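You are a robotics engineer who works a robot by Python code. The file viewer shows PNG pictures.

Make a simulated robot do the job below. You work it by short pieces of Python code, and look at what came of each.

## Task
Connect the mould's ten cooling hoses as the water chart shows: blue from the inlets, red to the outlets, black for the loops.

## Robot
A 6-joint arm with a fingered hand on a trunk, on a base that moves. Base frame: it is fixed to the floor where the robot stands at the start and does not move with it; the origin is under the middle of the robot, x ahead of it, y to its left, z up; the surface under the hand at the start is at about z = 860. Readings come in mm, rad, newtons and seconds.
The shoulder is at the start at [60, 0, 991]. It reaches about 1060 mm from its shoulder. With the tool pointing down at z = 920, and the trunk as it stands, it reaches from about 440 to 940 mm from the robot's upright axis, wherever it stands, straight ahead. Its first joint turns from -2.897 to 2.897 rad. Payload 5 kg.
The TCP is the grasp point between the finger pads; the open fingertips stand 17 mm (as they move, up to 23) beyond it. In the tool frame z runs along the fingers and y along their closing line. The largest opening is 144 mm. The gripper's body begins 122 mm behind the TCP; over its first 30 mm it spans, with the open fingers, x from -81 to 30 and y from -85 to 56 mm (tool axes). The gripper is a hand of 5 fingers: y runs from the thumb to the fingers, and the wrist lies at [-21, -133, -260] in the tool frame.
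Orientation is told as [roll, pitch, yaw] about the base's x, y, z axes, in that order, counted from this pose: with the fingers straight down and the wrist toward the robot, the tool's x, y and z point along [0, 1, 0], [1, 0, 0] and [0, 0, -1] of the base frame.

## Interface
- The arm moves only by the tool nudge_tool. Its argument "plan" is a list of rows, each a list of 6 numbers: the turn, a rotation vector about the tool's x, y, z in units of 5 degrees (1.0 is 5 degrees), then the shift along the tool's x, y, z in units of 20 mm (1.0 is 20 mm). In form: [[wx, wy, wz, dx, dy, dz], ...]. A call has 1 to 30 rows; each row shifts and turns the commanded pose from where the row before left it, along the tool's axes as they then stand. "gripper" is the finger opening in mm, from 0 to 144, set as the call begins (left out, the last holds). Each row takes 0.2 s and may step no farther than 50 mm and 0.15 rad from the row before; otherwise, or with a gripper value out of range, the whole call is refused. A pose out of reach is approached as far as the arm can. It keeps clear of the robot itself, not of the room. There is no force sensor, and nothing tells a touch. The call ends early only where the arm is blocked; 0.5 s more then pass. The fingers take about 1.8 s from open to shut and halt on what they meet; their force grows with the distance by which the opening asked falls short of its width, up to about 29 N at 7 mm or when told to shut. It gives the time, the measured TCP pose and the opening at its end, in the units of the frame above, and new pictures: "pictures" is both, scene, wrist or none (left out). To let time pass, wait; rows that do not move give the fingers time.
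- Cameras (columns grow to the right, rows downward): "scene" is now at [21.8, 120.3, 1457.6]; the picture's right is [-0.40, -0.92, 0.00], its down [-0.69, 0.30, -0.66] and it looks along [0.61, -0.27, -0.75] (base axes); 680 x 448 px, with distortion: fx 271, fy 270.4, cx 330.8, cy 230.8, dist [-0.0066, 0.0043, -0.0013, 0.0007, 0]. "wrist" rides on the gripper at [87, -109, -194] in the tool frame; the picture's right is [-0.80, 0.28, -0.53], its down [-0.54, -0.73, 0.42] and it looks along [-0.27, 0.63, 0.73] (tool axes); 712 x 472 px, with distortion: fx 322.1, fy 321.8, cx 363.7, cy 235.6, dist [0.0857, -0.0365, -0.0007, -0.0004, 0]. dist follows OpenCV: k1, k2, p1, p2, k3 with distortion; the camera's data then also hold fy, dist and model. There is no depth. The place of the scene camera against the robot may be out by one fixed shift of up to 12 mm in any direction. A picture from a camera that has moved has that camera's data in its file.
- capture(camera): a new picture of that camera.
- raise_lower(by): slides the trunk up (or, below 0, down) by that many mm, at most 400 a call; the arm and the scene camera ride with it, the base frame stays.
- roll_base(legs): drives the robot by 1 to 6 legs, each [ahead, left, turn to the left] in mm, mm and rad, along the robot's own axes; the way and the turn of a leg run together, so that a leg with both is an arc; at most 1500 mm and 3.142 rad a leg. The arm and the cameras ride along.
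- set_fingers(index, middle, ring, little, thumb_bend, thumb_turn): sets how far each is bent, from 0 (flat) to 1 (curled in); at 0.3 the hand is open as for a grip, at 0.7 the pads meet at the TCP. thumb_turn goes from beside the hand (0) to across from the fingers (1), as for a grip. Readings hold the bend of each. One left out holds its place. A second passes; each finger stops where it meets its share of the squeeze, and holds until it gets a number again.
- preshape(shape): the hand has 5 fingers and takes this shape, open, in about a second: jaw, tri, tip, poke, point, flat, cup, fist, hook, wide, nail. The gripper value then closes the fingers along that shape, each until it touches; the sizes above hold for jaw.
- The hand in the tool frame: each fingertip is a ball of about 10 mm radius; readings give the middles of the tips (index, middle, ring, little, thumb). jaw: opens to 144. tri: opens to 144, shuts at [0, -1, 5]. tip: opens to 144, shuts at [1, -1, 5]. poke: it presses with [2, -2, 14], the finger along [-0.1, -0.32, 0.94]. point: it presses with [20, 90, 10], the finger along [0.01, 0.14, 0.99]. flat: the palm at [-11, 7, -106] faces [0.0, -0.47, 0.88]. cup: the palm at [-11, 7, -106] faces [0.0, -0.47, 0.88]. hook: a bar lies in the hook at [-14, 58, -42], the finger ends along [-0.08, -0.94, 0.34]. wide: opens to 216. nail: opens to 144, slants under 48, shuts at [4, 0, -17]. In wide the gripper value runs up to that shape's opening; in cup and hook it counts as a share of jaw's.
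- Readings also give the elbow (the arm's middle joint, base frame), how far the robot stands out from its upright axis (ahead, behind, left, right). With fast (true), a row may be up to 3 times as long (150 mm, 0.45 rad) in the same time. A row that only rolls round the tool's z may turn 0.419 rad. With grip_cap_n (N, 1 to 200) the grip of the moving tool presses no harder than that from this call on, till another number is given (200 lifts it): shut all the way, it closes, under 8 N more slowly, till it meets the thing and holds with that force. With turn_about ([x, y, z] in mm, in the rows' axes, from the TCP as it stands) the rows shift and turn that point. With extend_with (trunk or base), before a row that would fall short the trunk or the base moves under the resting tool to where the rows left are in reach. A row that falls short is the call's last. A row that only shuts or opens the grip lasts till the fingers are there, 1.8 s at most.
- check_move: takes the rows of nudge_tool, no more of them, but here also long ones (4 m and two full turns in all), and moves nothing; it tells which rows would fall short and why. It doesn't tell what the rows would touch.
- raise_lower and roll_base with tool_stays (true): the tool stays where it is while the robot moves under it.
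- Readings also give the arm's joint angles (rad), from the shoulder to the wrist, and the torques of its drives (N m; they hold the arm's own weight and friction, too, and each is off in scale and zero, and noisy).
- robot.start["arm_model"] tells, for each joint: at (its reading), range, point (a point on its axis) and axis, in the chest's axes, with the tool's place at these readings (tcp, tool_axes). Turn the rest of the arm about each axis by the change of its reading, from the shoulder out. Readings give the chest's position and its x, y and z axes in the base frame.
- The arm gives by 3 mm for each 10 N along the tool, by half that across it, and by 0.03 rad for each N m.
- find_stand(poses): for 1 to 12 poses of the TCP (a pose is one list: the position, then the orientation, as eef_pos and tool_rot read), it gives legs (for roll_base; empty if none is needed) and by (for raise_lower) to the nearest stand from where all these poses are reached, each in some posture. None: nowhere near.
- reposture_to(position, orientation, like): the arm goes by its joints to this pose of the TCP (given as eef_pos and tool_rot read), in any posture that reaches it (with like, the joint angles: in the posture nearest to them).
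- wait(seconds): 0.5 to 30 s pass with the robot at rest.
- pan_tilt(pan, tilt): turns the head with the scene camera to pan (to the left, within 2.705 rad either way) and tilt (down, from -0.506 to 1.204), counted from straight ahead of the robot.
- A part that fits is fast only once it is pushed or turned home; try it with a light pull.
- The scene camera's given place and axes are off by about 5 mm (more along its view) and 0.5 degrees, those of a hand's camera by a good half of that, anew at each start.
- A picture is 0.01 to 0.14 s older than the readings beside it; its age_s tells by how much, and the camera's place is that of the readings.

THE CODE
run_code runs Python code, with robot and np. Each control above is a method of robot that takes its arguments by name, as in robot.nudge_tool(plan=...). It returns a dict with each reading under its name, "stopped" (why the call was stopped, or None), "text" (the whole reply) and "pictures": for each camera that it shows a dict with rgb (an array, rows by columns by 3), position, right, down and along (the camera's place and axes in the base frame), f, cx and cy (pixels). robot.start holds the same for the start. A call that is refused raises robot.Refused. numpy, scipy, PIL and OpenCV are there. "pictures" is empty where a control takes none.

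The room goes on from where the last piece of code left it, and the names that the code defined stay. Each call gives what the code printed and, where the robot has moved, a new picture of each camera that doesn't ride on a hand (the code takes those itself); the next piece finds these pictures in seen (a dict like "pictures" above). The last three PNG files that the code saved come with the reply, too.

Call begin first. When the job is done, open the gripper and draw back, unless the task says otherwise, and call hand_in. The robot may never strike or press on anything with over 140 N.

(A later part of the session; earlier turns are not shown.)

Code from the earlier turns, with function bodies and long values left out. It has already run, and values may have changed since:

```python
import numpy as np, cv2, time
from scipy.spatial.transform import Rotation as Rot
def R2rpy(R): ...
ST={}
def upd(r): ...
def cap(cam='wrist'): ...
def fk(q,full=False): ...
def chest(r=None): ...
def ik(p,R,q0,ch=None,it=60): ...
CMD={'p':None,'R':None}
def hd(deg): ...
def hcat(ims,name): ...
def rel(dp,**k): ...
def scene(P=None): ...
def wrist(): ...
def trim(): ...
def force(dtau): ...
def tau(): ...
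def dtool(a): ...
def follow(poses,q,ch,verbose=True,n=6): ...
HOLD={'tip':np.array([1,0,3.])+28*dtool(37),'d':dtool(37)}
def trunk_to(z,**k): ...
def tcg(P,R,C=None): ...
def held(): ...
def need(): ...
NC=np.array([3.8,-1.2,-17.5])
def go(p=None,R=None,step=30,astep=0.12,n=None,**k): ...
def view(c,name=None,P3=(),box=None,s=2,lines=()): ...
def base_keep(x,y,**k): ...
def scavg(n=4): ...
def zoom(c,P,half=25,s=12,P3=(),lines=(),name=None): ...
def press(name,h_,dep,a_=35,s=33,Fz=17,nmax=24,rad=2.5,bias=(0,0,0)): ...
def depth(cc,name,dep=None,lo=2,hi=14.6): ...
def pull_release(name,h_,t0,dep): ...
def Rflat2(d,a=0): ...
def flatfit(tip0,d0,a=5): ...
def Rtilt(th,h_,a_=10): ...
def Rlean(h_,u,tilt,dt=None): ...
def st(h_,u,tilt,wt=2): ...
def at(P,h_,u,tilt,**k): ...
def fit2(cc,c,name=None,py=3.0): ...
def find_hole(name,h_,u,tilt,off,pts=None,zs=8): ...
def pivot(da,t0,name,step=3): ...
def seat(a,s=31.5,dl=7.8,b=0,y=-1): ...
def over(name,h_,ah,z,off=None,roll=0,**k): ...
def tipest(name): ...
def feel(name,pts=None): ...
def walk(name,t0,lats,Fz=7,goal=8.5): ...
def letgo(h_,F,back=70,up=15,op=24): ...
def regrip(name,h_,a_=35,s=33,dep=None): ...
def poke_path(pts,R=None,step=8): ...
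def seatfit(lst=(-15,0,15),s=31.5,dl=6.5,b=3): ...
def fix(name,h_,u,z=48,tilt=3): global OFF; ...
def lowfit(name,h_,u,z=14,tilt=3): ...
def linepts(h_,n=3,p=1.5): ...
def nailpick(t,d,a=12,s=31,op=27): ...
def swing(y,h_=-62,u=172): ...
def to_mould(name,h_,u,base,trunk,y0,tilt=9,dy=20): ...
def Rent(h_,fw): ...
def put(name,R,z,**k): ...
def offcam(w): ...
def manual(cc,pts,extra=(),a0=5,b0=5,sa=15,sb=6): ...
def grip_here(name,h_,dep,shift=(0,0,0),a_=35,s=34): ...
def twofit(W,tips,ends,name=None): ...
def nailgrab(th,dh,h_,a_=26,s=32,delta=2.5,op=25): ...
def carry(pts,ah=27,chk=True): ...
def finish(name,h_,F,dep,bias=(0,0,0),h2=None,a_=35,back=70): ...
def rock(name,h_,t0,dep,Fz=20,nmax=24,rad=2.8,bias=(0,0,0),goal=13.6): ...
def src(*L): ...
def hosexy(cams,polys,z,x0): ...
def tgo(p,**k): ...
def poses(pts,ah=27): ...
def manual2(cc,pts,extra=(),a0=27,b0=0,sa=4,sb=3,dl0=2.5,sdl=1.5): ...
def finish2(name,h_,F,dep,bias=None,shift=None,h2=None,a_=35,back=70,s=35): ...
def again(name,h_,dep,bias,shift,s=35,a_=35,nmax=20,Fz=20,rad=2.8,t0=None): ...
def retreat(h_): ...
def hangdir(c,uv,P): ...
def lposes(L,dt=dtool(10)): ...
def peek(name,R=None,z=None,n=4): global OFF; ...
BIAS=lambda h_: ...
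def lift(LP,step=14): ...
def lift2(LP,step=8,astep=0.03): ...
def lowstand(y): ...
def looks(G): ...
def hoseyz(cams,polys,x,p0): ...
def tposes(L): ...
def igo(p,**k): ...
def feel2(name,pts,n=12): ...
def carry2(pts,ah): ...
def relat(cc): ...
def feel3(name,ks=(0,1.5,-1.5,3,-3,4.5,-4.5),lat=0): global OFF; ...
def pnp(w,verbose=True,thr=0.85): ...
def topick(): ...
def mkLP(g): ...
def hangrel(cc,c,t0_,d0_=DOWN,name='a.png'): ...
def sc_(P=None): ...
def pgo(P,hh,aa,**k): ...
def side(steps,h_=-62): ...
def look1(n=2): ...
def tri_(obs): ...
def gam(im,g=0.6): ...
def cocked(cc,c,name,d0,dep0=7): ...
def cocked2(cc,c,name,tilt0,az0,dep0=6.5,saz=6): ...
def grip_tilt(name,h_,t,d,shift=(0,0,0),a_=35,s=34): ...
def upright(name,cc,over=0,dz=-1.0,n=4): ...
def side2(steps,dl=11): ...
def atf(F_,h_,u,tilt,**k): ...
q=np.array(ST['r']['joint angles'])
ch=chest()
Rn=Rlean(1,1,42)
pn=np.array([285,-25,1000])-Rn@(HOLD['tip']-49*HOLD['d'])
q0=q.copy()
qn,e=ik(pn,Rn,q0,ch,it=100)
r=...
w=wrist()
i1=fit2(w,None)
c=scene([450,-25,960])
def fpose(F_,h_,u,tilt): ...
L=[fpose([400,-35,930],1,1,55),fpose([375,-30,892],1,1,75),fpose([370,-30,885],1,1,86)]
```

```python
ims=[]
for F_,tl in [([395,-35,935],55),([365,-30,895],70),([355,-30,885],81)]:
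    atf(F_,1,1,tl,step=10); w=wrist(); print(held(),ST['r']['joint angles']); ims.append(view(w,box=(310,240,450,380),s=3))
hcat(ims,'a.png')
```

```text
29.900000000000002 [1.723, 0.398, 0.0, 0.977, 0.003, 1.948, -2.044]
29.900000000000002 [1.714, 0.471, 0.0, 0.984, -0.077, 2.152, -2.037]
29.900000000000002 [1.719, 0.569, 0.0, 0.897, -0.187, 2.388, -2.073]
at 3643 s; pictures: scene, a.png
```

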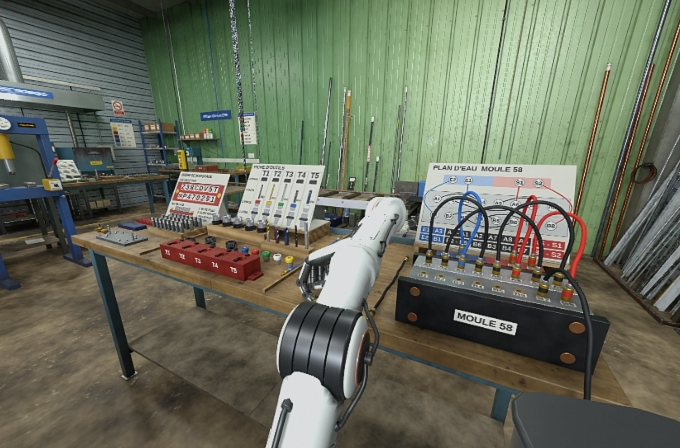

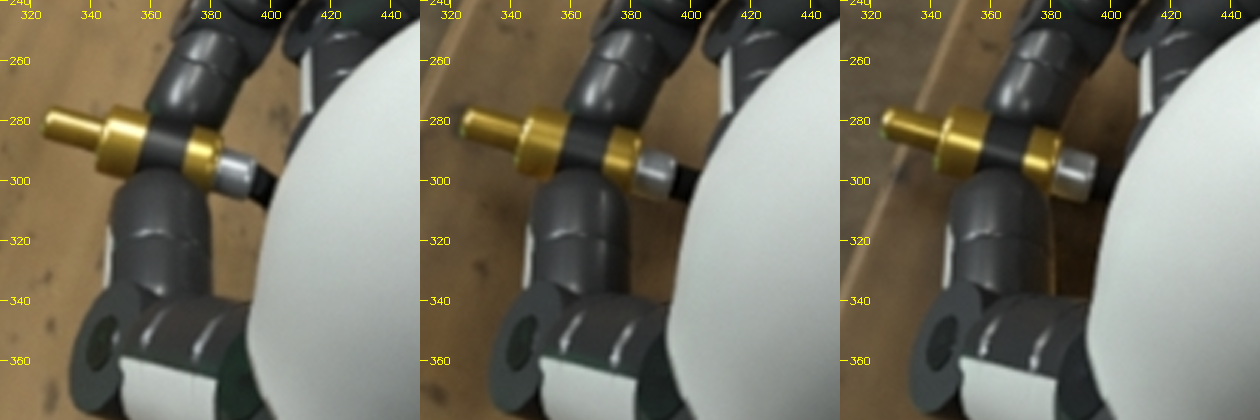

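```python
LP=[([390,10,940],76,-6,-16),([420,40,1030],70,12,-29),([440,30,1130],65,22,-34),([450,22,1220],62,0,-56),([450,20,1255],58,-29,-88),([455,20,1260],48,-45,-124),([455,20,1260],44,-50,-144)]
o=follow(lposes(LP,HOLD['d']),np.array(ST['r']['joint angles']),chest())
```

```text
[390.  14. 923.] [ 1.74  0.57  0.78  0.16  2.08 -1.69] sv 0.27 lim 0.52 err 0.000 elbow [  48. -212. 1013.] wr [ 438. -175. 1141.]
[ 425.   51. 1017.] [ 1.8   0.43  1.01  0.76  1.71 -1.83] sv 0.30 lim 0.78 err 0.000 elbow [   7. -228. 1042.] wr [ 408. -216. 1137.]
[ 447.   43. 1120.] [ 1.84  0.54  0.7   0.92  1.73 -1.85] sv 0.25 lim 0.67 err 0.000 elbow [  39. -236. 1021.] wr [ 415. -239. 1191.]
[ 462.   31. 1210.] [ 1.8   0.35  0.71  0.81  1.3  -1.45] sv 0.25 lim 0.68 err 0.000 elbow [ -17. -228. 1055.] wr [ 324. -215. 1288.]
[ 465.   21. 1245.] [ 1.54  0.09  0.97  0.13  0.71 -0.68] sv 0.29 lim 0.77 err 0.000 elbow [-107. -213. 1086.] wr [ 217. -116. 1321.]
[ 471.   13. 1255.] [ 1.24  0.08  1.08 -1.26  0.71  0.24] sv 0.28 lim 0.96 err 0.000 elbow [-120. -197. 1087.] wr [ 179.    3. 1287.]
[ 469.   10. 1258.] [ 1.15  0.13  1.09 -1.67  0.89  0.31] sv 0.30 lim 1.05 err 0.000 elbow [-110. -181. 1083.] wr [ 179.   52. 1261.]
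at 3643 s; pictures: none, as the robot has not moved
```

```python
def lift3(LP,step=14):
    ims=[]; ims2=[]; dt=HOLD['d'].copy()
    for (p,R),(P_,th,hh,uu) in zip(lposes(LP,dt),LP):
        go(p,R,step=step,astep=0.06); need(); print(th,'sep %.1f'%held(),end=' | ')
        w=cap('wrist'); ims2.append(view(w,box=(315,255,415,335),s=2))
        c=scene(); ims.append(zoom(c,np.array(P_)+[0,-50,-130],110,1.0,[np.array(P_)+165*hd(uu)+[0,0,-260]]))
    print(); hcat(ims,'a.png'); hcat(ims2,'b.png')
scene([450,-30,1080]); lift3(LP)
```

```text
76 sep 29.9 | 70 sep 29.9 | 65 sep 29.9 | 62 sep 29.9 | 58 sep 29.9 | 48 sep 29.9 | 44 sep 28.7 |
at 3661 s; pictures: scene, a.png, b.png
```

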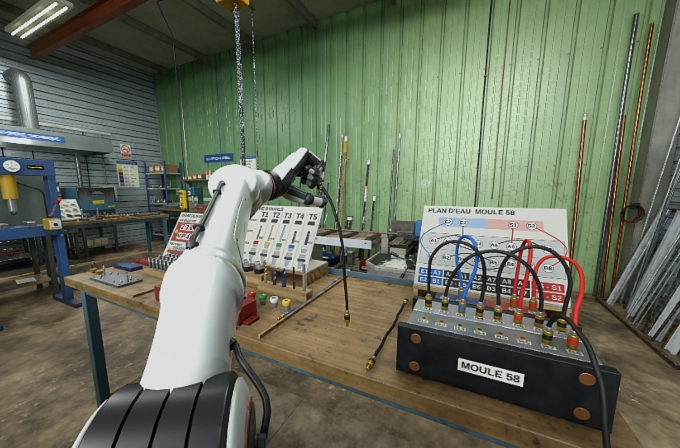

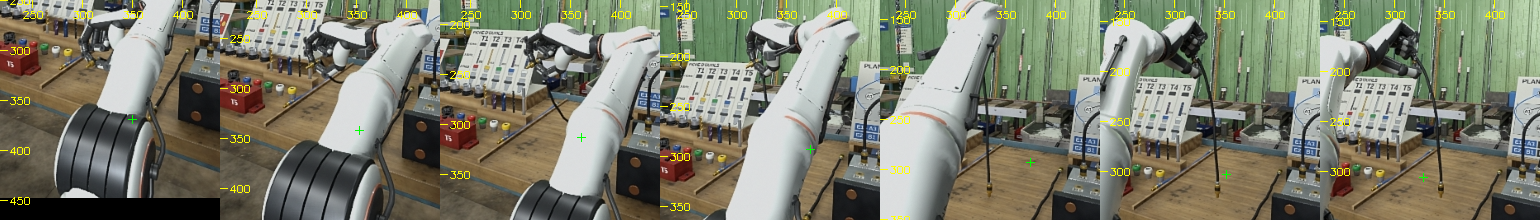

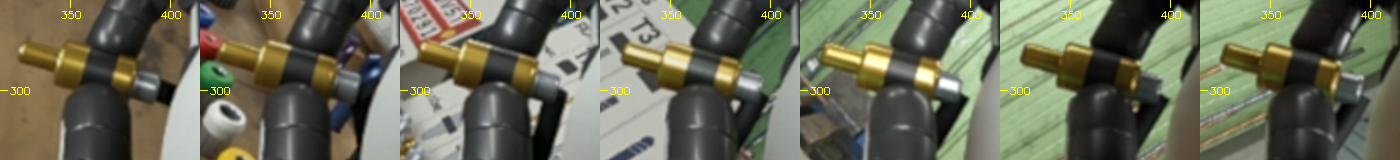

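```python
LB=[([455,20,1260],48,-45,-124),([460,20,1250],45,-29,-80),([520,10,1235],38,-10,-25),([570,5,1215],35,0,0),([520,0,1130],45,0,0),([450,-10,1030],55,0,0),([390,-20,950],66,0,0),([345,-25,895],78,0,0)]
o=follow(lposes(LB,HOLD['d']),np.array(ST['r']['joint angles']),chest())
```

```text
[ 471.   13. 1255.] [ 1.25  0.08  1.08 -1.26  0.71  0.24] sv 0.30 lim 1.05 err 0.000 elbow [-121. -196. 1087.] wr [ 179.    3. 1287.]
[ 474.   20. 1239.] [ 1.54  0.42  0.35 -0.13  1.27 -0.9 ] sv 0.07 lim 0.32 err 0.000 elbow [  -5. -181. 1045.] wr [ 242. -106. 1366.]
[ 531.   11. 1221.] [ 1.67  0.5   0.35  0.02  1.76 -1.5 ] sv 0.07 lim 0.32 err 0.468 elbow [  27. -201. 1028.] wr [ 308. -155. 1326.]
[ 581.    6. 1201.] [ 1.68  0.56  0.35 -0.    1.89 -1.79] sv 0.07 lim 0.32 err 0.647 elbow [  44. -199. 1015.] wr [ 343. -153. 1295.]
[ 528.    1. 1114.] [ 1.68  0.61  0.35 -0.04  2.05 -1.85] sv 0.07 lim 0.32 err 0.609 elbow [  58. -198. 1003.] wr [ 370. -151. 1268.]
[ 455.   -9. 1013.] [ 1.69  0.68  0.35 -0.12  2.24 -1.92] sv 0.07 lim 0.32 err 0.409 elbow [  74. -197.  988.] wr [ 403. -151. 1231.]
[392. -19. 932.] [ 1.7   0.82  0.22 -0.36  2.62 -2.12] sv 0.01 lim 0.19 err 0.166 elbow [ 108. -196.  949.] wr [ 440. -153. 1188.]
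[343. -24. 877.] [ 1.71  0.58  0.83 -0.18  2.38 -2.04] sv 0.10 lim 0.38 err 0.000 elbow [  49. -206. 1012.] wr [ 444. -158. 1118.]
at 3661 s; pictures: none, as the robot has not moved
```

```python
ch=chest(); q=np.array(ST['r']['joint angles'])
for dz in (140,200):
    ch2=(ch[0]+[0,0,dz],ch[1]); q2,e=ik(ST['p'],ST['R'],q,ch2,it=100); print(dz,q2.round(2),e)
    o=follow(lposes(LB,HOLD['d']),q2,ch2)
```

```text
140 [ 1.16  0.01  0.    1.58 -2.07  0.92  0.84] 1.616674081886829e-07
[ 471.   13. 1255.] [ 1.25 -0.06  1.59 -1.81  0.62  0.95] sv 0.30 lim 0.83 err 0.000 elbow [-161. -223. 1232.] wr [ 179.    3. 1287.]
[ 474.   20. 1239.] [ 1.54  0.02  1.3   0.22  0.63 -0.93] sv 0.17 lim 1.00 err 0.000 elbow [-130. -219. 1230.] wr [ 242. -106. 1366.]
[ 531.   11. 1221.] [ 1.67  0.59  0.41  0.06  1.69 -1.61] sv 0.10 lim 0.38 err 0.170 elbow [  50. -196. 1149.] wr [ 370. -145. 1404.]
[ 581.    6. 1201.] [ 1.68  0.65  0.41  0.02  1.8  -1.88] sv 0.10 lim 0.38 err 0.353 elbow [  66. -195. 1135.] wr [ 400. -143. 1370.]
[ 528.    1. 1114.] [ 1.68  0.71  0.41 -0.03  1.96 -1.93] sv 0.10 lim 0.38 err 0.321 elbow [  82. -194. 1119.] wr [ 430. -141. 1333.]
[ 455.   -9. 1013.] [ 1.69  0.67  0.64 -0.03  1.99 -1.99] sv 0.10 lim 0.38 err 0.145 elbow [  72. -197. 1130.] wr [ 454. -143. 1274.]
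[392. -19. 932.] [ 1.7   0.52  1.08  0.05  1.87 -2.  ] sv 0.25 lim 0.70 err 0.000 elbow [  33. -206. 1164.] wr [ 441. -153. 1188.]
[343. -24. 877.] [ 1.71  0.54  1.23  0.05  1.93 -2.01] sv 0.40 lim 0.93 err 0.000 elbow [  37. -207. 1161.] wr [ 444. -158. 1118.]
200 [ 1.16  0.01  0.    1.72 -2.22  0.97  1.01] 1.6013276293338443e-08
[ 471.   13. 1255.] [ 1.25 -0.07  1.75 -2.06  0.65  1.22] sv 0.32 lim 0.67 err 0.000 elbow [-164. -225. 1293.] wr [ 179.    3. 1287.]
[ 474.   20. 1239.] [ 1.54 -0.02  1.51  0.39  0.46 -1.04] sv 0.11 lim 0.83 err 0.000 elbow [-146. -224. 1292.] wr [ 242. -106. 1366.]
[ 531.   11. 1221.] [ 1.67  0.85  0.03 -0.02  1.86 -1.64] sv 0.08 lim 0.00 err 0.051 elbow [ 111. -186. 1142.] wr [ 399. -140. 1433.]
[ 581.    6. 1201.] [ 1.68  0.9   0.03 -0.07  1.97 -1.93] sv 0.08 lim 0.00 err 0.241 elbow [ 123. -186. 1125.] wr [ 427. -138. 1398.]
[ 528.    1. 1114.] [ 1.68  0.97  0.03 -0.12  2.12 -1.97] sv 0.08 lim 0.00 err 0.214 elbow [ 135. -186. 1103.] wr [ 458. -136. 1355.]
[ 455.   -9. 1013.] [ 1.69  0.59  0.92  0.08  1.76 -1.99] sv 0.01 lim 0.00 err 0.047 elbow [  51. -200. 1209.] wr [ 454. -143. 1274.]
[392. -19. 932.] [ 1.7   0.52  1.23  0.13  1.72 -2.02] sv 0.36 lim 0.94 err 0.000 elbow [  33. -206. 1223.] wr [ 441. -153. 1188.]
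[343. -24. 877.] [ 1.71  0.57  1.33  0.12  1.79 -2.03] sv 0.45 lim 0.98 err 0.000 elbow [  46. -206. 1214.] wr [ 444. -158. 1118.]
at 3661 s; pictures: none, as the robot has not moved
```

```python
ch=chest(); q=np.array(ST['r']['joint angles'])
LB=[([535,20,1255],44,-45,-124),([540,20,1245],35,-29,-80),([560,10,1230],24,-10,-25),([580,5,1205],20,0,0),([530,0,1125],32,0,0),([460,-10,1030],48,0,0),([395,-20,950],64,0,0),([350,-25,895],78,0,0)]
for dz in (120,170):
    ch2=(ch[0]+[80,0,dz],ch[1]); q2,e=ik(ST['p']+[80,0,0],ST['R'],q,ch2,it=100); print(dz,q2.round(2),e)
    o=follow(lposes(LB,HOLD['d']),q2,ch2)
```

```text
120 [ 1.16  0.02  0.    1.52 -2.02  0.9   0.78] 3.163845749867327e-08
[ 550.   13. 1249.] [ 1.24 -0.04  1.51 -1.62  0.62  0.7 ] sv 0.30 lim 0.90 err 0.000 elbow [ -75. -219. 1212.] wr [ 261.    5. 1294.]
[ 555.   18. 1235.] [ 1.49  0.07  1.18 -0.03  0.75 -0.92] sv 0.23 lim 1.09 err 0.000 elbow [ -37. -212. 1207.] wr [ 318.  -85. 1374.]
[ 574.   10. 1218.] [ 1.6   0.59  0.27 -0.08  1.68 -1.69] sv 0.03 lim 0.23 err 0.000 elbow [ 129. -181. 1128.] wr [ 408. -117. 1424.]
[ 594.    6. 1194.] [ 1.64  0.6   0.33 -0.    1.71 -1.97] sv 0.01 lim 0.20 err 0.103 elbow [ 133. -188. 1126.] wr [ 436. -129. 1399.]
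[ 541.    1. 1111.] [ 1.65  0.4   0.8   0.07  1.64 -1.97] sv 0.07 lim 0.00 err 1.033 elbow [  76. -201. 1167.] wr [ 439. -133. 1351.]
[ 467.   -9. 1014.] [ 1.66  0.28  1.18  0.11  1.67 -1.97] sv 0.32 lim 0.84 err 0.000 elbow [  37. -210. 1186.] wr [ 434. -143. 1272.]
[397. -19. 932.] [ 1.68  0.25  1.41  0.11  1.76 -1.99] sv 0.44 lim 1.02 err 0.000 elbow [  30. -214. 1189.] wr [ 437. -153. 1190.]
[348. -24. 877.] [ 1.69  0.3   1.52  0.09  1.86 -2.  ] sv 0.46 lim 1.00 err 0.000 elbow [  46. -213. 1183.] wr [ 449. -158. 1118.]
170 [ 1.16  0.01  0.    1.65 -2.15  0.94  0.93] 4.250663207134253e-06
[ 550.   13. 1249.] [ 1.24 -0.06  1.65 -1.83  0.62  0.94] sv 0.30 lim 0.76 err 0.000 elbow [ -81. -223. 1262.] wr [ 261.    5. 1294.]
[ 555.   18. 1235.] [ 1.49  0.01  1.37  0.05  0.59 -0.92] sv 0.18 lim 0.94 err 0.000 elbow [ -55. -218. 1260.] wr [ 318.  -85. 1374.]
[ 574.   10. 1218.] [ 1.6   0.34  0.83  0.1   1.33 -1.7 ] sv 0.30 lim 0.79 err 0.000 elbow [  55. -198. 1227.] wr [ 408. -117. 1424.]
[ 594.    6. 1194.] [ 1.64  0.45  0.72  0.12  1.46 -2.  ] sv 0.25 lim 0.68 err 0.000 elbow [  89. -197. 1209.] wr [ 444. -128. 1407.]
[ 541.    1. 1111.] [ 1.65  0.32  1.04  0.16  1.46 -1.99] sv 0.28 lim 0.75 err 0.000 elbow [  51. -205. 1230.] wr [ 439. -133. 1351.]
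[ 467.   -9. 1014.] [ 1.66  0.25  1.33  0.18  1.53 -1.99] sv 0.41 lim 1.01 err 0.000 elbow [  29. -212. 1239.] wr [ 434. -143. 1272.]
[397. -19. 932.] [ 1.68  0.26  1.52  0.17  1.63 -2.  ] sv 0.49 lim 1.00 err 0.000 elbow [  33. -214. 1238.] wr [ 437. -153. 1190.]
[348. -24. 877.] [ 1.69  0.33  1.6   0.15  1.74 -2.01] sv 0.49 lim 0.96 err 0.000 elbow [  56. -212. 1228.] wr [ 449. -158. 1118.]
at 3661 s; pictures: none, as the robot has not moved
```

```python
base_keep(-80,-290); need(); trunk_to(908,tool_stays=True); need(); print(ST['p'],ST['r']['joint angles'],ST['r']['chest position'])
scene([500,-30,1000]); lift3(LB)
```

```text
[ 550.3   10.  1255.7] [1.159, 0.012, 0.0, 1.651, -2.143, 0.942, 0.927] [-79.0, -290.2, 907.3]
44 sep 28.8 | 35 sep 28.5 | 24 sep 28.5 | 20 sep 28.5 | 32 sep 29.3 | 48 sep 29.3 | 64 sep 29.3 | 78 sep 29.3 |
at 3687 s; pictures: scene, a.png, b.png
```

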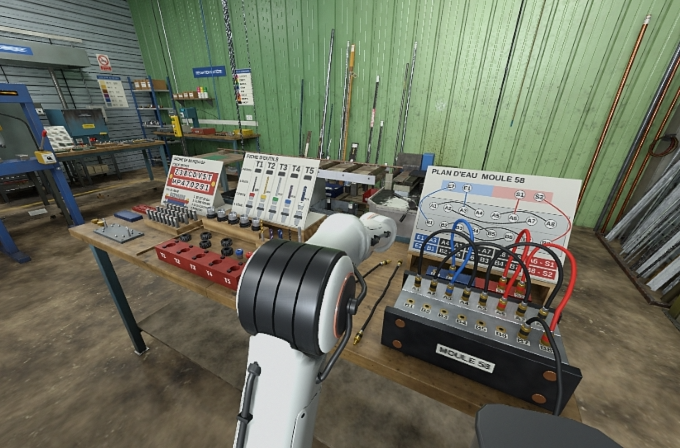

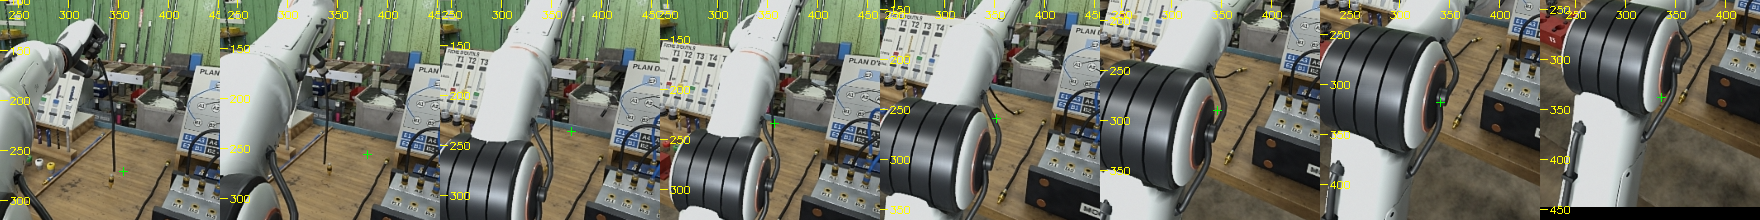

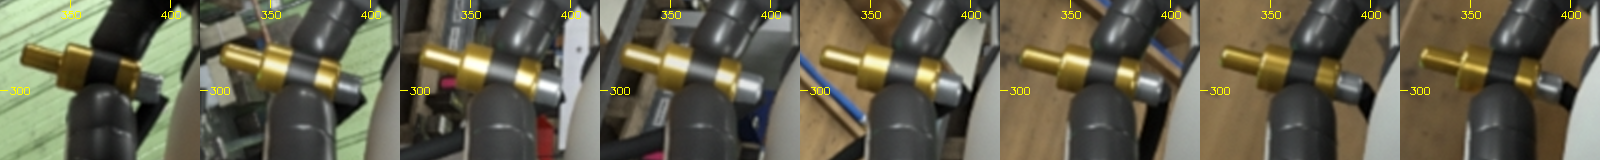

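```python
w=wrist(); i1=fit2(w,None)
R=Rlean(-12,-12,88); go(tcg([352,-27,876],R,NC),R,step=6,astep=0.04); need()
w=wrist(); print((w['p']+w['tips']@w['R'].T)[[0,4]].round(1), ST['r']['grip_width'],held()); i2=view(w,box=(310,250,430,340),s=3.5)
go(gripper=13.5); upd(robot.wait(seconds=0.6)); w=wrist(); print(ST['r']['grip_width'],held()); i3=view(w,box=(310,250,430,340),s=3.5)
hcat([i2,i3],'a.png')
```

```text
in hand: tip [30.955 -2.506 -3.772] a 27.3 b -4.3 s 30.4 off [ 0.179  1.001 -0.181] lean [56.6  3.3]
[[358.  -14.9 874.8]
 [351.  -43.3 878.2]] 8.8 29.3
13.0 35.6
at 3691 s; pictures: scene, a.png
```

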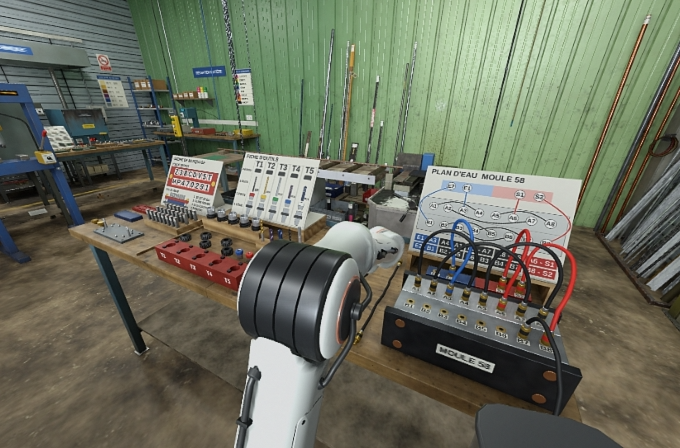

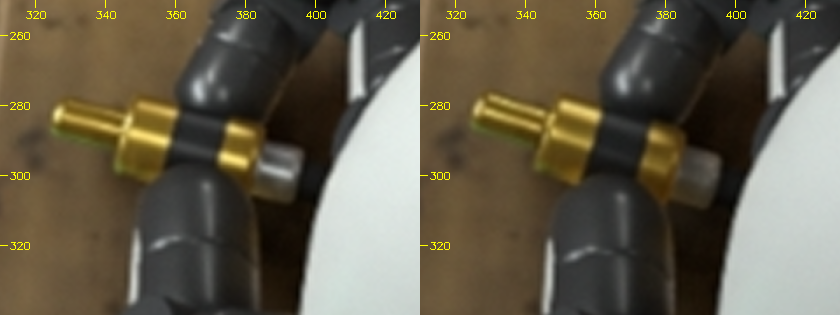

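```python
go(gripper=0,grip_cap_n=5); upd(robot.wait(seconds=0.6)); print(held()); go(grip_cap_n=200); upd(robot.wait(seconds=0.6)); need()
w,i1=seatfit(np.arange(8,36,4),s=30.5,dl=0.5,b=-2); print(held(),np.array(ST['r']['fingertips'])[[0,4]])
ims=[i1]
for P_,th,hh,uu in [([380,-10,920],82,-10,-14),([400,15,975],76,-4,-22)]:
    R=Rlean(hh,uu,th); go(tcg(P_,R,NC),R,step=10,astep=0.04); need(); w=wrist(); ims.append(view(w,box=(310,250,430,370),s=3.5)); print(held())
hcat(ims,'a.png')
```

```text
33.599999999999994
in hand: tip [32.772 -1.852 -7.914] a 20.0 b -3.8 s 30.5 off [ 0.403  1.393 -0.833] lean [ 55.7 -12.7]
30.1 [[  4.   13.9 -15.6]
 [  4.2 -16.2 -19.3]]
29.5
29.5
at 3698 s; pictures: scene, a.png
```

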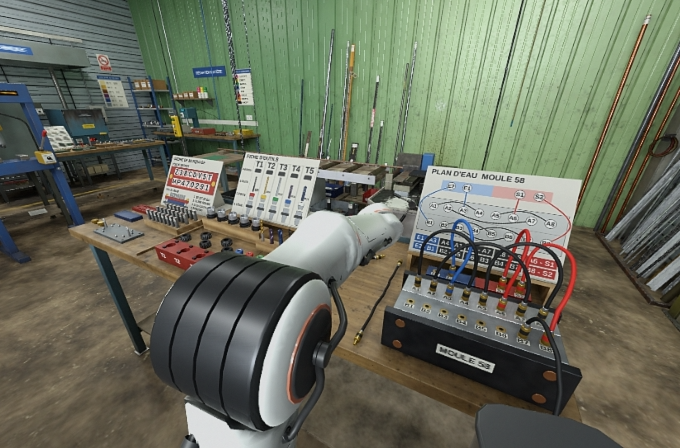

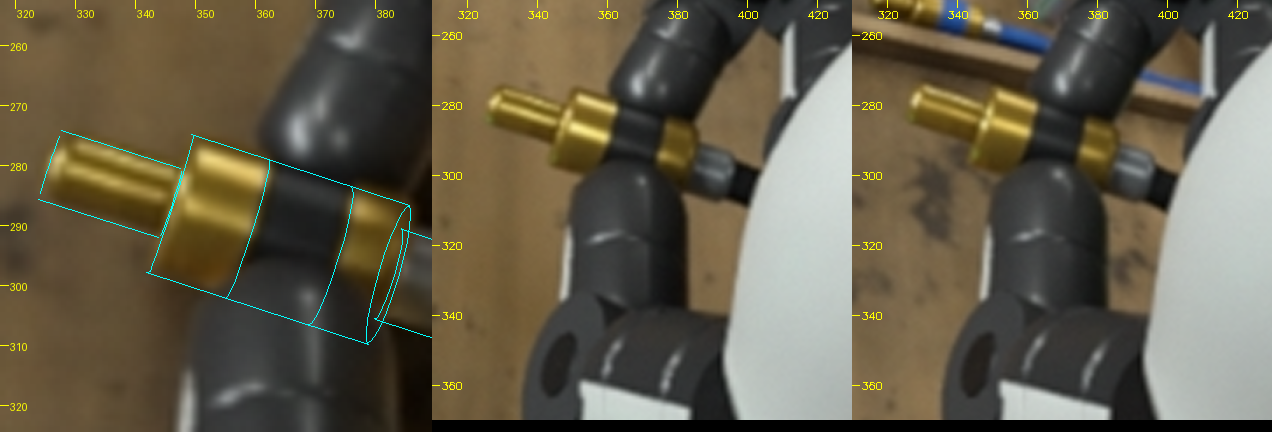

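```python
w,i1=seatfit(np.arange(8,36,4),s=30.5,dl=0,b=-2)
LP=[([440,35,1040],76,12,-29),([470,30,1130],70,22,-36),([490,22,1220],66,0,-56),([500,20,1255],60,-29,-88),([510,20,1260],48,-45,-124),([510,20,1260],44,-50,-142)]
o=follow(lposes(LP,HOLD['d']),np.array(ST['r']['joint angles']),chest())
assert max(x[3] for x in o)<0.01 and min(x[1] for x in o)>0.05
scene([450,-30,1080]); lift3(LP); w,i1=seatfit(np.arange(0,40,4),s=30.5,dl=0,b=0); i1.save('c.png')
```

```text
in hand: tip [33.4   -1.695 -9.397] a 19.5 b -2.6 s 30.6 off [ 0.788  0.888 -2.104] lean [ 51.3 -21.7]
[ 447.   45. 1027.] [ 1.8   0.13  1.81  1.07  1.38 -2.22] sv 0.57 lim 0.76 err 0.000 elbow [  -9. -230. 1253.] wr [ 387. -218. 1142.]
[ 480.   42. 1121.] [ 1.83  0.12  1.75  1.28  1.46 -2.44] sv 0.55 lim 0.56 err 0.000 elbow [ -12. -233. 1254.] wr [ 391. -233. 1168.]
[ 504.   29. 1211.] [ 1.74 -0.09  1.73  1.37  0.87 -2.05] sv 0.42 lim 0.62 err 0.000 elbow [ -87. -233. 1263.] wr [ 323. -193. 1273.]
[ 516.   18. 1247.] [ 1.39 -0.21  1.77 -1.44  0.16  1.07] sv 0.02 lim 0.77 err 0.000 elbow [-127. -249. 1262.] wr [ 244.  -74. 1305.]
[ 525.   10. 1257.] [ 1.13 -0.06  1.73 -2.16  0.98  1.02] sv 0.15 lim 0.70 err 0.000 elbow [ -79. -221. 1263.] wr [ 234.   47. 1260.]
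[ 523.    8. 1260.] [ 1.07  0.04  1.69 -2.32  1.24  0.84] sv 0.48 lim 0.54 err 0.000 elbow [ -56. -197. 1259.] wr [ 242.   87. 1233.]
Traceback (most recent call last):
  File "code420", line 4, in <module>
    assert max(x[3] for x in o)<0.01 and min(x[1] for x in o)>0.05
           ^^^^^^^^^^^^^^^^^^^^^^^^^^^^^^^^^^^^^^^^^^^^^^^^^^^^^^^
AssertionError
at 3698 s; pictures: none, as the robot has not moved
```

```python
base_keep(-130,-290,tool_stays=True); need(); trunk_to(760,tool_stays=True); need(); print(ST['p'],ST['r']['joint angles'],ST['r']['chest position'],held())
LP=[([430,40,1035],76,12,-29),([448,30,1130],70,22,-36),([455,22,1225],66,0,-56),([450,20,1260],60,-29,-88),([455,20,1265],48,-45,-124),([455,20,1265],44,-50,-142)]
o=follow(lposes(LP,HOLD['d']),np.array(ST['r']['joint angles']),chest())
assert max(x[3] for x in o)<0.01 and min(x[1] for x in o)>0.05
scene([450,-30,1080]); lift3(LP); w,i1=seatfit(np.arange(0,40,4),s=30.5,dl=0,b=0); i1.save('c.png')
```

```text
[404.9  20.2 960. ] [1.747, 0.229, 0.0, 1.262, 0.428, 1.593, -1.637] [-131.3, -289.4, 759.7] 29.5
[ 437.   50. 1022.] [ 1.79  0.21  1.35  0.9   1.46 -1.86] sv 0.49 lim 1.07 err 0.000 elbow [ -33. -228. 1097.] wr [ 377. -213. 1137.]
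[ 458.   42. 1121.] [ 1.83  0.2   1.29  1.15  1.43 -2.03] sv 0.50 lim 0.98 err 0.000 elbow [ -37. -232. 1098.] wr [ 369. -233. 1168.]
[ 469.   29. 1216.] [ 1.74  0.06  1.19  0.95  0.96 -1.52] sv 0.39 lim 1.04 err 0.000 elbow [ -88. -227. 1111.] wr [ 288. -193. 1278.]
[ 466.   18. 1252.] [ 1.4  -0.08  1.25 -0.44  0.49 -0.13] sv 0.22 lim 1.16 err 0.000 elbow [-136. -227. 1116.] wr [ 194.  -74. 1310.]
[ 470.   10. 1262.] [ 1.12  0.02  1.27 -1.77  0.91  0.51] sv 0.24 lim 1.09 err 0.000 elbow [-112. -202. 1113.] wr [ 179.   47. 1265.]
[ 468.    8. 1265.] [ 1.07  0.09  1.26 -2.04  1.11  0.44] sv 0.40 lim 0.82 err 0.000 elbow [ -96. -183. 1109.] wr [ 187.   87. 1238.]
76 sep 30.5 | 70 sep 29.4 | 66 sep 30.0 | 60 sep 30.1 | 48 sep 30.3 | 44 sep 30.1 | 
in hand: tip [ 33.577   3.812 -28.403] a -19.5 b 7.1 s 32.1 off [-0.242  1.03  -0.297] lean [ -6.5 -50.8]
at 3718 s; pictures: scene, a.png, b.png, c.png
```

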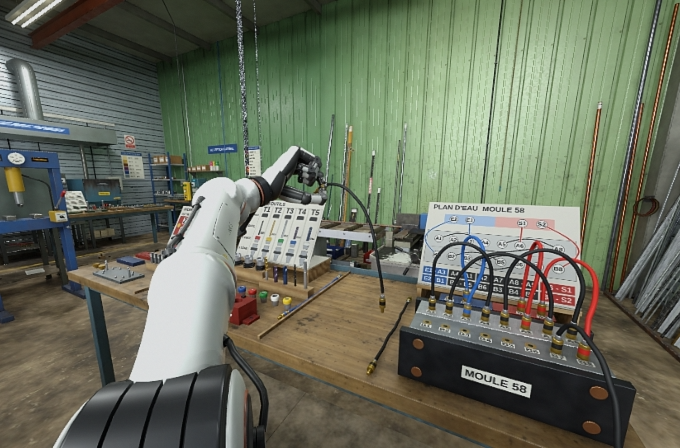

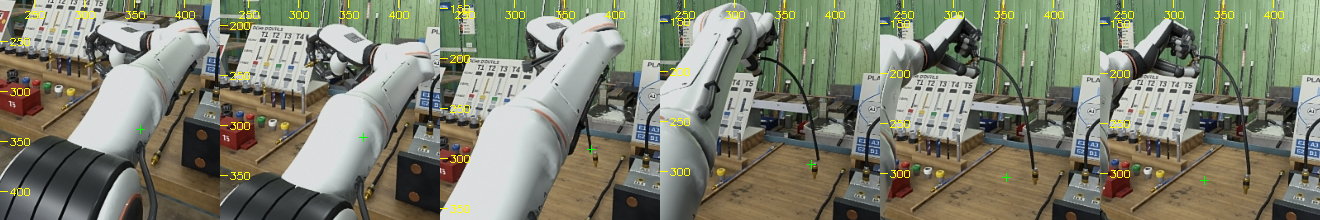

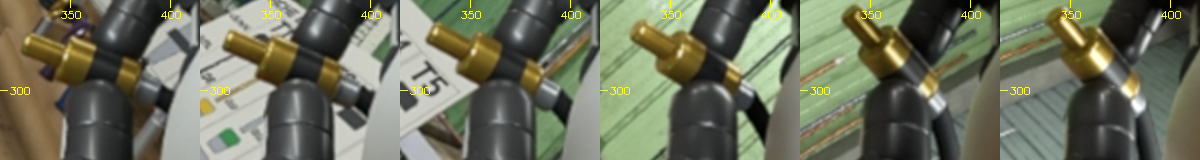

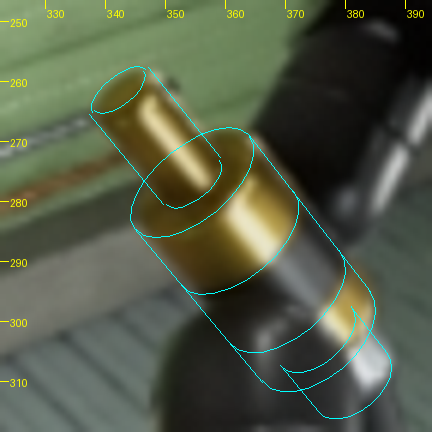

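```python
LB=[([460,20,1255],60,-29,-72),([470,20,1220],68,0,-40),([470,15,1130],78,6,-22),([440,5,1030],84,0,-14),([410,-15,945],88,-8,-10),([390,-22,890],89,-8,-8)]
o=follow(lposes(LB,HOLD['d']),np.array(ST['r']['joint angles']),chest())
assert max(x[3] for x in o)<0.01 and min(x[1] for x in o)>0.05
lift3(LB); w,i1=seatfit(np.arange(-44,30,4),s=31.5,dl=0,b=3); hcat([i1,view(w,box=(300,230,470,420),s=2.3)],'c.png')
```

```text
[ 475.   11. 1251.] [ 1.2   0.05  1.1  -1.17  0.84 -0.23] sv 0.34 lim 0.94 err 0.000 elbow [-100. -197. 1111.] wr [ 189.   16. 1313.]
[ 487.   20. 1214.] [ 1.57  0.01  1.18  0.45  0.71 -1.5 ] sv 0.28 lim 1.11 err 0.000 elbow [-106. -221. 1113.] wr [ 248. -125. 1301.]
[ 484.   19. 1119.] [ 1.7   0.16  1.08  0.52  1.2  -1.81] sv 0.35 lim 1.05 err 0.000 elbow [ -53. -219. 1103.] wr [ 319. -168. 1273.]
[ 452.    8. 1017.] [ 1.68  0.16  1.19  0.33  1.38 -1.91] sv 0.41 lim 1.07 err 0.000 elbow [ -51. -217. 1102.] wr [ 336. -157. 1230.]
[420. -14. 930.] [ 1.65  0.14  1.33  0.16  1.44 -1.96] sv 0.46 lim 1.05 err 0.000 elbow [ -59. -215. 1105.] wr [ 339. -141. 1182.]
[400. -22. 875.] [ 1.65  0.09  1.51  0.2   1.35 -2.02] sv 0.49 lim 0.99 err 0.000 elbow [ -76. -218. 1109.] wr [ 328. -142. 1132.]
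60 sep 30.6 | 68 sep 30.8 | 78 sep 30.3 | 84 sep 30.3 | 88 sep 30.3 | 89 sep 30.8 | 
in hand: tip [ 30.293   4.059 -36.49 ] a -35.5 b 7.9 s 33.0 off [-0.129  0.699 -0.013] lean [54.6 -9.6]
at 3736 s; pictures: scene, a.png, b.png, c.png
```

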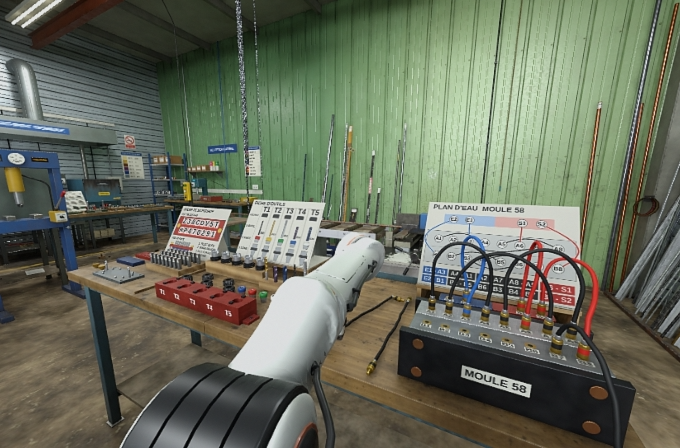

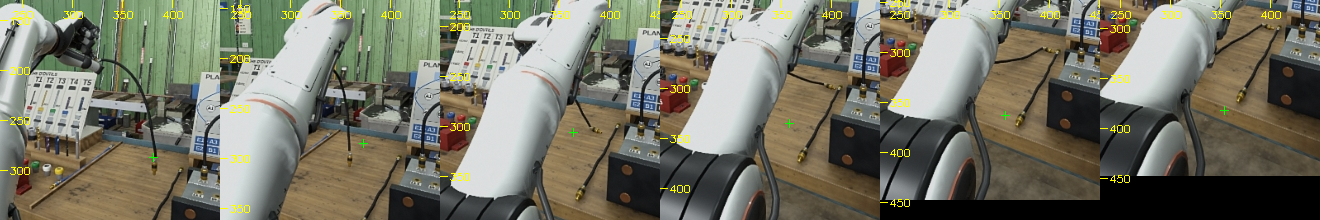

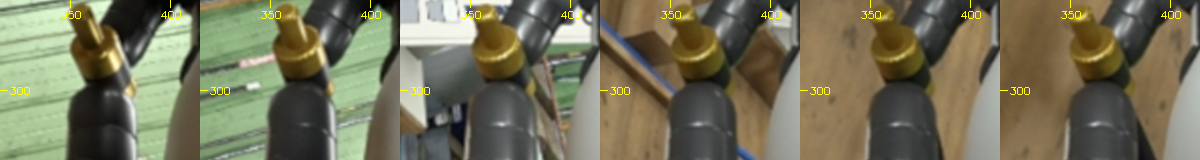

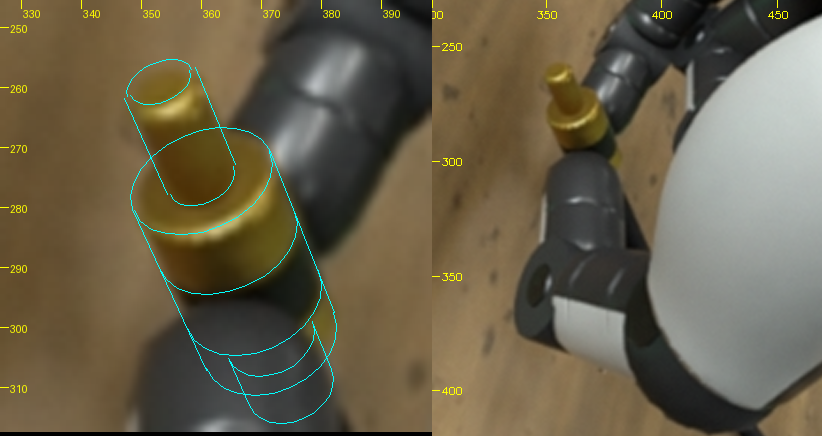

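```python
ims=[]
for a_,z_ in [(-5,884),(10,878),(24,875.5)]:
    R=Rlean(-9,-9,90,dtool(a_)); go(tcg([380,-22,z_],R,NC),R,step=6,astep=0.04); need(); w=wrist(); ims.append(view(w,box=(310,250,420,340),s=2.6)); print(held(),(w['p']+w['tips']@w['R'].T)[[0,4],2].round(1))
go(gripper=13.5); upd(robot.wait(seconds=0.6)); w=wrist(); print(held()); ims.append(view(w,box=(310,250,420,340),s=2.6))
hcat(ims,'a.png')
```

```text
30.1 [883.2 886. ]
30.1 [877.7 880.3]
30.0 [876.4 878.7]
34.0
at 3743 s; pictures: scene, a.png
```

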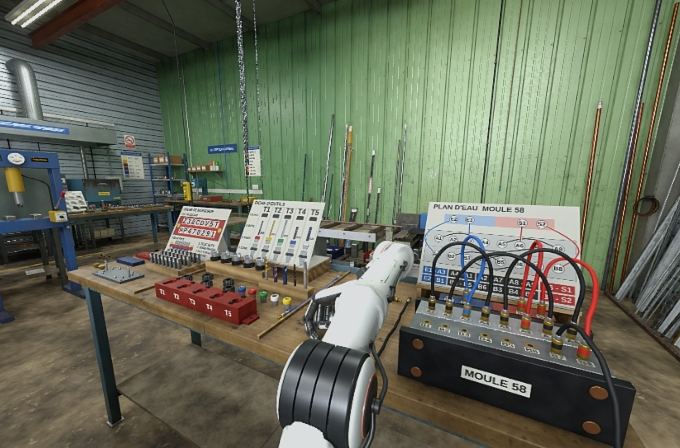

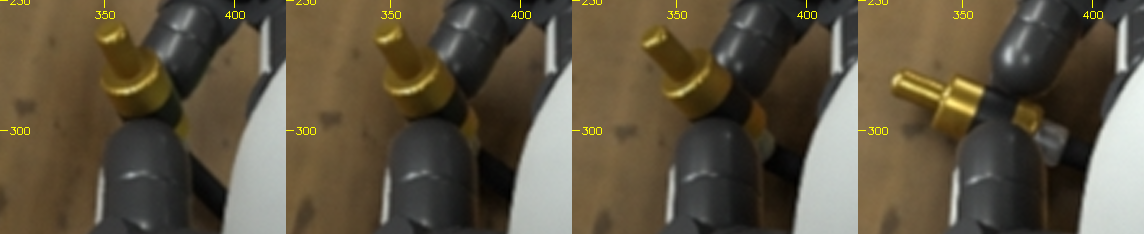

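```python
go(gripper=0,grip_cap_n=5); upd(robot.wait(seconds=0.6)); print(held()); go(grip_cap_n=200); upd(robot.wait(seconds=0.6)); need()
w,i1=seatfit(np.arange(0,36,4),s=31.5,dl=2,b=0); print(held(),ST['r']['bend'],np.array(ST['r']['fingertips'])[[0,1,4]])
r=upd(robot.set_fingers(middle=0.92)); print(held(),r['shape'],r['bend'],np.array(r['fingertips'])[[0,1,4]])
w=wrist(); hcat([i1,view(w,box=(310,220,470,350),s=3.3)],'a.png')
```

```text
30.299999999999997
in hand: tip [31.153 -0.409  0.693] a 24.4 b 0.3 s 32.4 off [-2.173  0.628  4.774] lean [56.5 -9.3]
28.8 [0.74, 1.0, 1.0, 1.0, 0.54, 1.0] [[  4.5  14.  -15.9]
 [-12.5  -3.6 -83.2]
 [  2.5 -14.8 -18. ]]
29.9 fingers [0.74, 0.97, 1.0, 1.0, 0.54, 1.0] [[  3.4  15.1 -15.2]
 [-13.3 -10.1 -75.6]
 [  2.5 -14.8 -18. ]]
at 3747 s; pictures: scene, a.png
```

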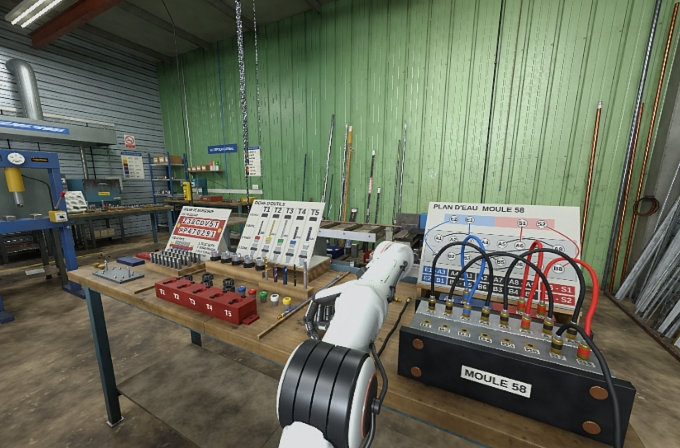

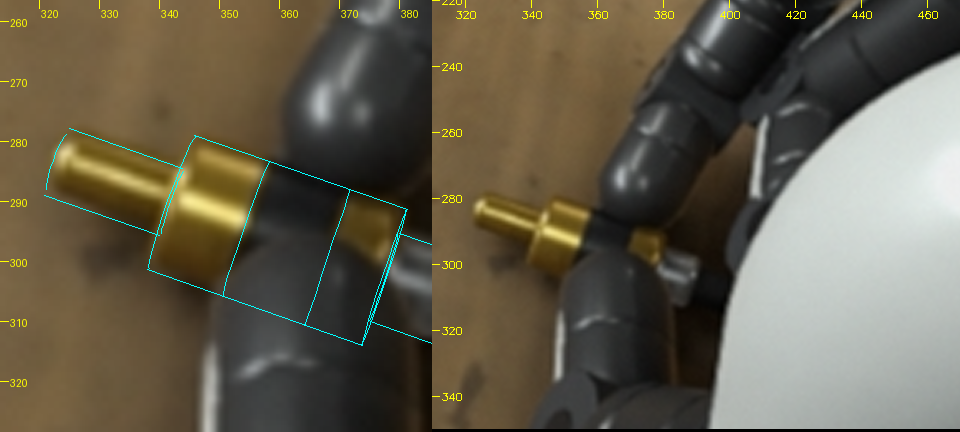

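```python
ims=[]
for m in (0.88,0.82):
    r=upd(robot.set_fingers(middle=m)); r=upd(robot.wait(seconds=0.5)); print(m,held(),r['bend'],np.array(r['fingertips'])[[0,1,4]].ravel())
    w=wrist(); ims.append(view(w,box=(310,220,470,350),s=3.3))
hcat(ims,'a.png')
```

```text
0.88 29.9 [0.74, 0.92, 1.0, 1.0, 0.54, 1.0] [  5.2  15.1 -15.1 -13.4 -15.  -63.3   2.5 -14.8 -18. ]
0.82 29.9 [0.74, 0.87, 1.0, 1.0, 0.54, 1.0] [  5.2  15.1 -15.1 -13.  -16.4 -49.3   2.5 -14.8 -18. ]
at 3750 s; pictures: scene, a.png
```

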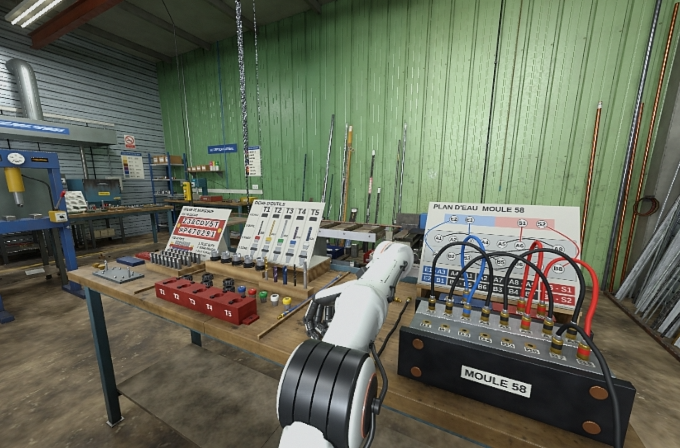

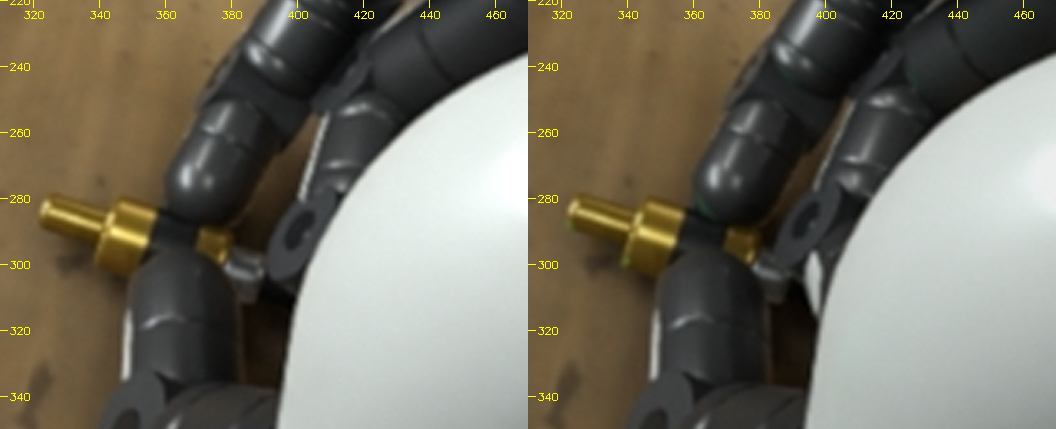

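```python
rel([0,0,25],step=8); print(held())
go(gripper=0,grip_cap_n=200); r=upd(robot.wait(seconds=0.7)); print(r['shape'],held(),r['bend'],np.array(r['fingertips'])[[0,1,4]].ravel())
w=wrist(); view(w,box=(290,220,470,370),s=3.3).save('a.png')
```

```text
29.9
nail 29.0 [0.74, 1.0, 1.0, 1.0, 0.54, 1.0] [  5.7  14.2 -15.8 -12.1  -5.4 -80.7   2.5 -14.8 -18. ]
at 3753 s; pictures: scene, a.png
```

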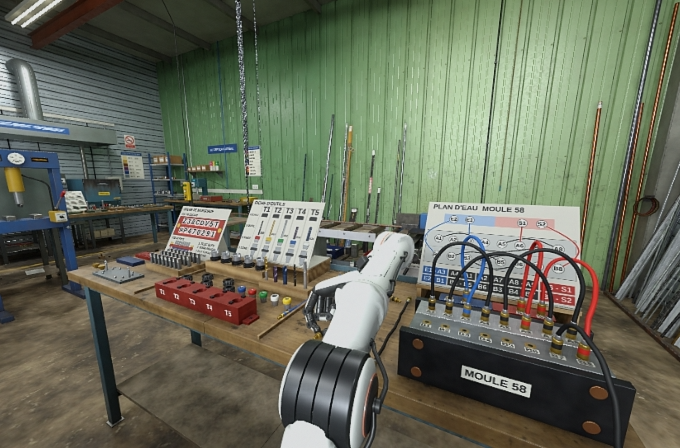

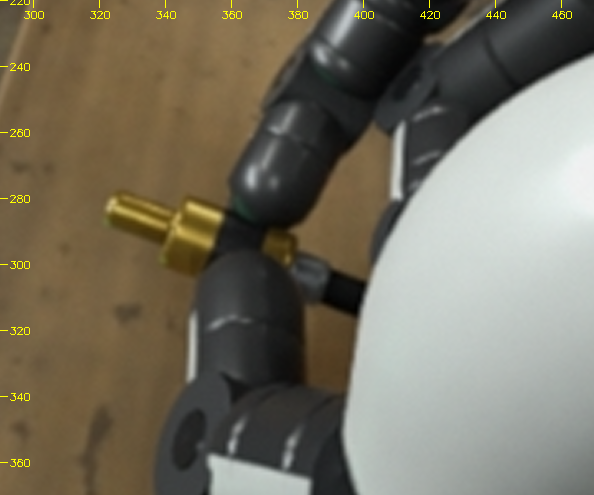

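```python
w,i1=seatfit(np.arange(0,36,4),s=32,dl=5,b=0)
def Rpress(u,a_,roll=4):
    R=Rlean(u,u,90,dtool(a_)); Rr=Rot.from_rotvec(hd(u)*np.radians(roll)).as_matrix()@R
    return Rr
R=Rpress(-9,22); print((R@np.array([3.2,29,2.2])).round(1))
go(tcg([381,-22,878],R,NC),R,step=6,astep=0.04); go(gripper=20); trim(); t0=tau()
for i in range(14):
    rel([0,0,-1.0]); F=force(tau()-t0)
    if F[2]>11: break
w=wrist(); print(F.round(1),(w['p']+w['tips']@w['R'].T)[[0,4]].round(1)); i2=view(w,box=(310,250,420,340),s=4)
hcat([i1,i2],'a.png')
```

```text
in hand: tip [31.633 -0.484  0.598] a 21.7 b 0.0 s 32.5 off [-2.416  0.696  6.077] lean [56.5 -9.1]
[ 0.8 29.2  1.2]
trim [-0.139 -0.785 -1.002] [-0.    -0.001  0.002]
[-3.9 -4.  13.9] [[383.3  -0.9 873.1]
 [376.7 -42.6 872. ]]
at 3762 s; pictures: scene, a.png
```

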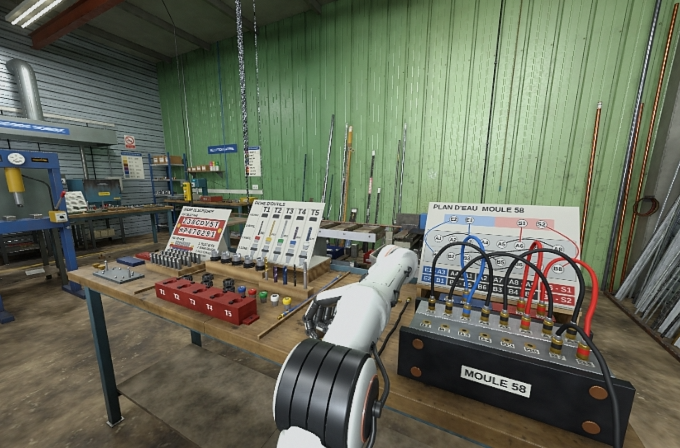

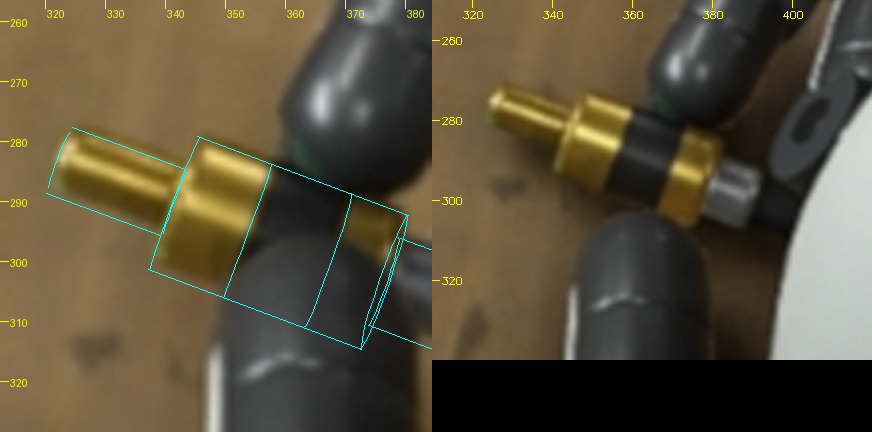

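```python
print(ST['r']['bend'],np.array(ST['r']['fingertips']))
rel([0,0,4],step=2); go(gripper=28); rel([0,0,70],step=12)
r=upd(robot.preshape(shape='nail')); go(gripper=30); print(ST['r']['bend'],np.array(ST['r']['fingertips']))
t,d=flatfit([349,-15],[-0.99,0.15,0],8); print(t,d)
```

```text
[0.72, 0.93, 0.95, 0.96, 0.5, 1.0] [[  4.   21.3 -15.9]
 [-11.5  -5.9 -66.6]
 [-34.8 -10.  -77.8]
 [-50.9 -11.6 -88.3]
 [  4.6 -20.9 -17.5]]
[0.71, 0.93, 0.95, 0.96, 0.48, 1.0] [[  2.9  25.4 -16. ]
 [-11.8  -4.8 -68.1]
 [-34.7  -9.7 -79.2]
 [-52.2 -12.2 -88.2]
 [  1.9 -32.4 -14.9]]
fit tip [348.937 -12.207 868.995] d [-0.987  0.161  0.   ] rms 0.42 sd [0.092 0.172 0.071 0.012 0.002]
[348.937 -12.207 868.995] [-0.987  0.161  0.   ]
at 3769 s; pictures: scene, a.png
```

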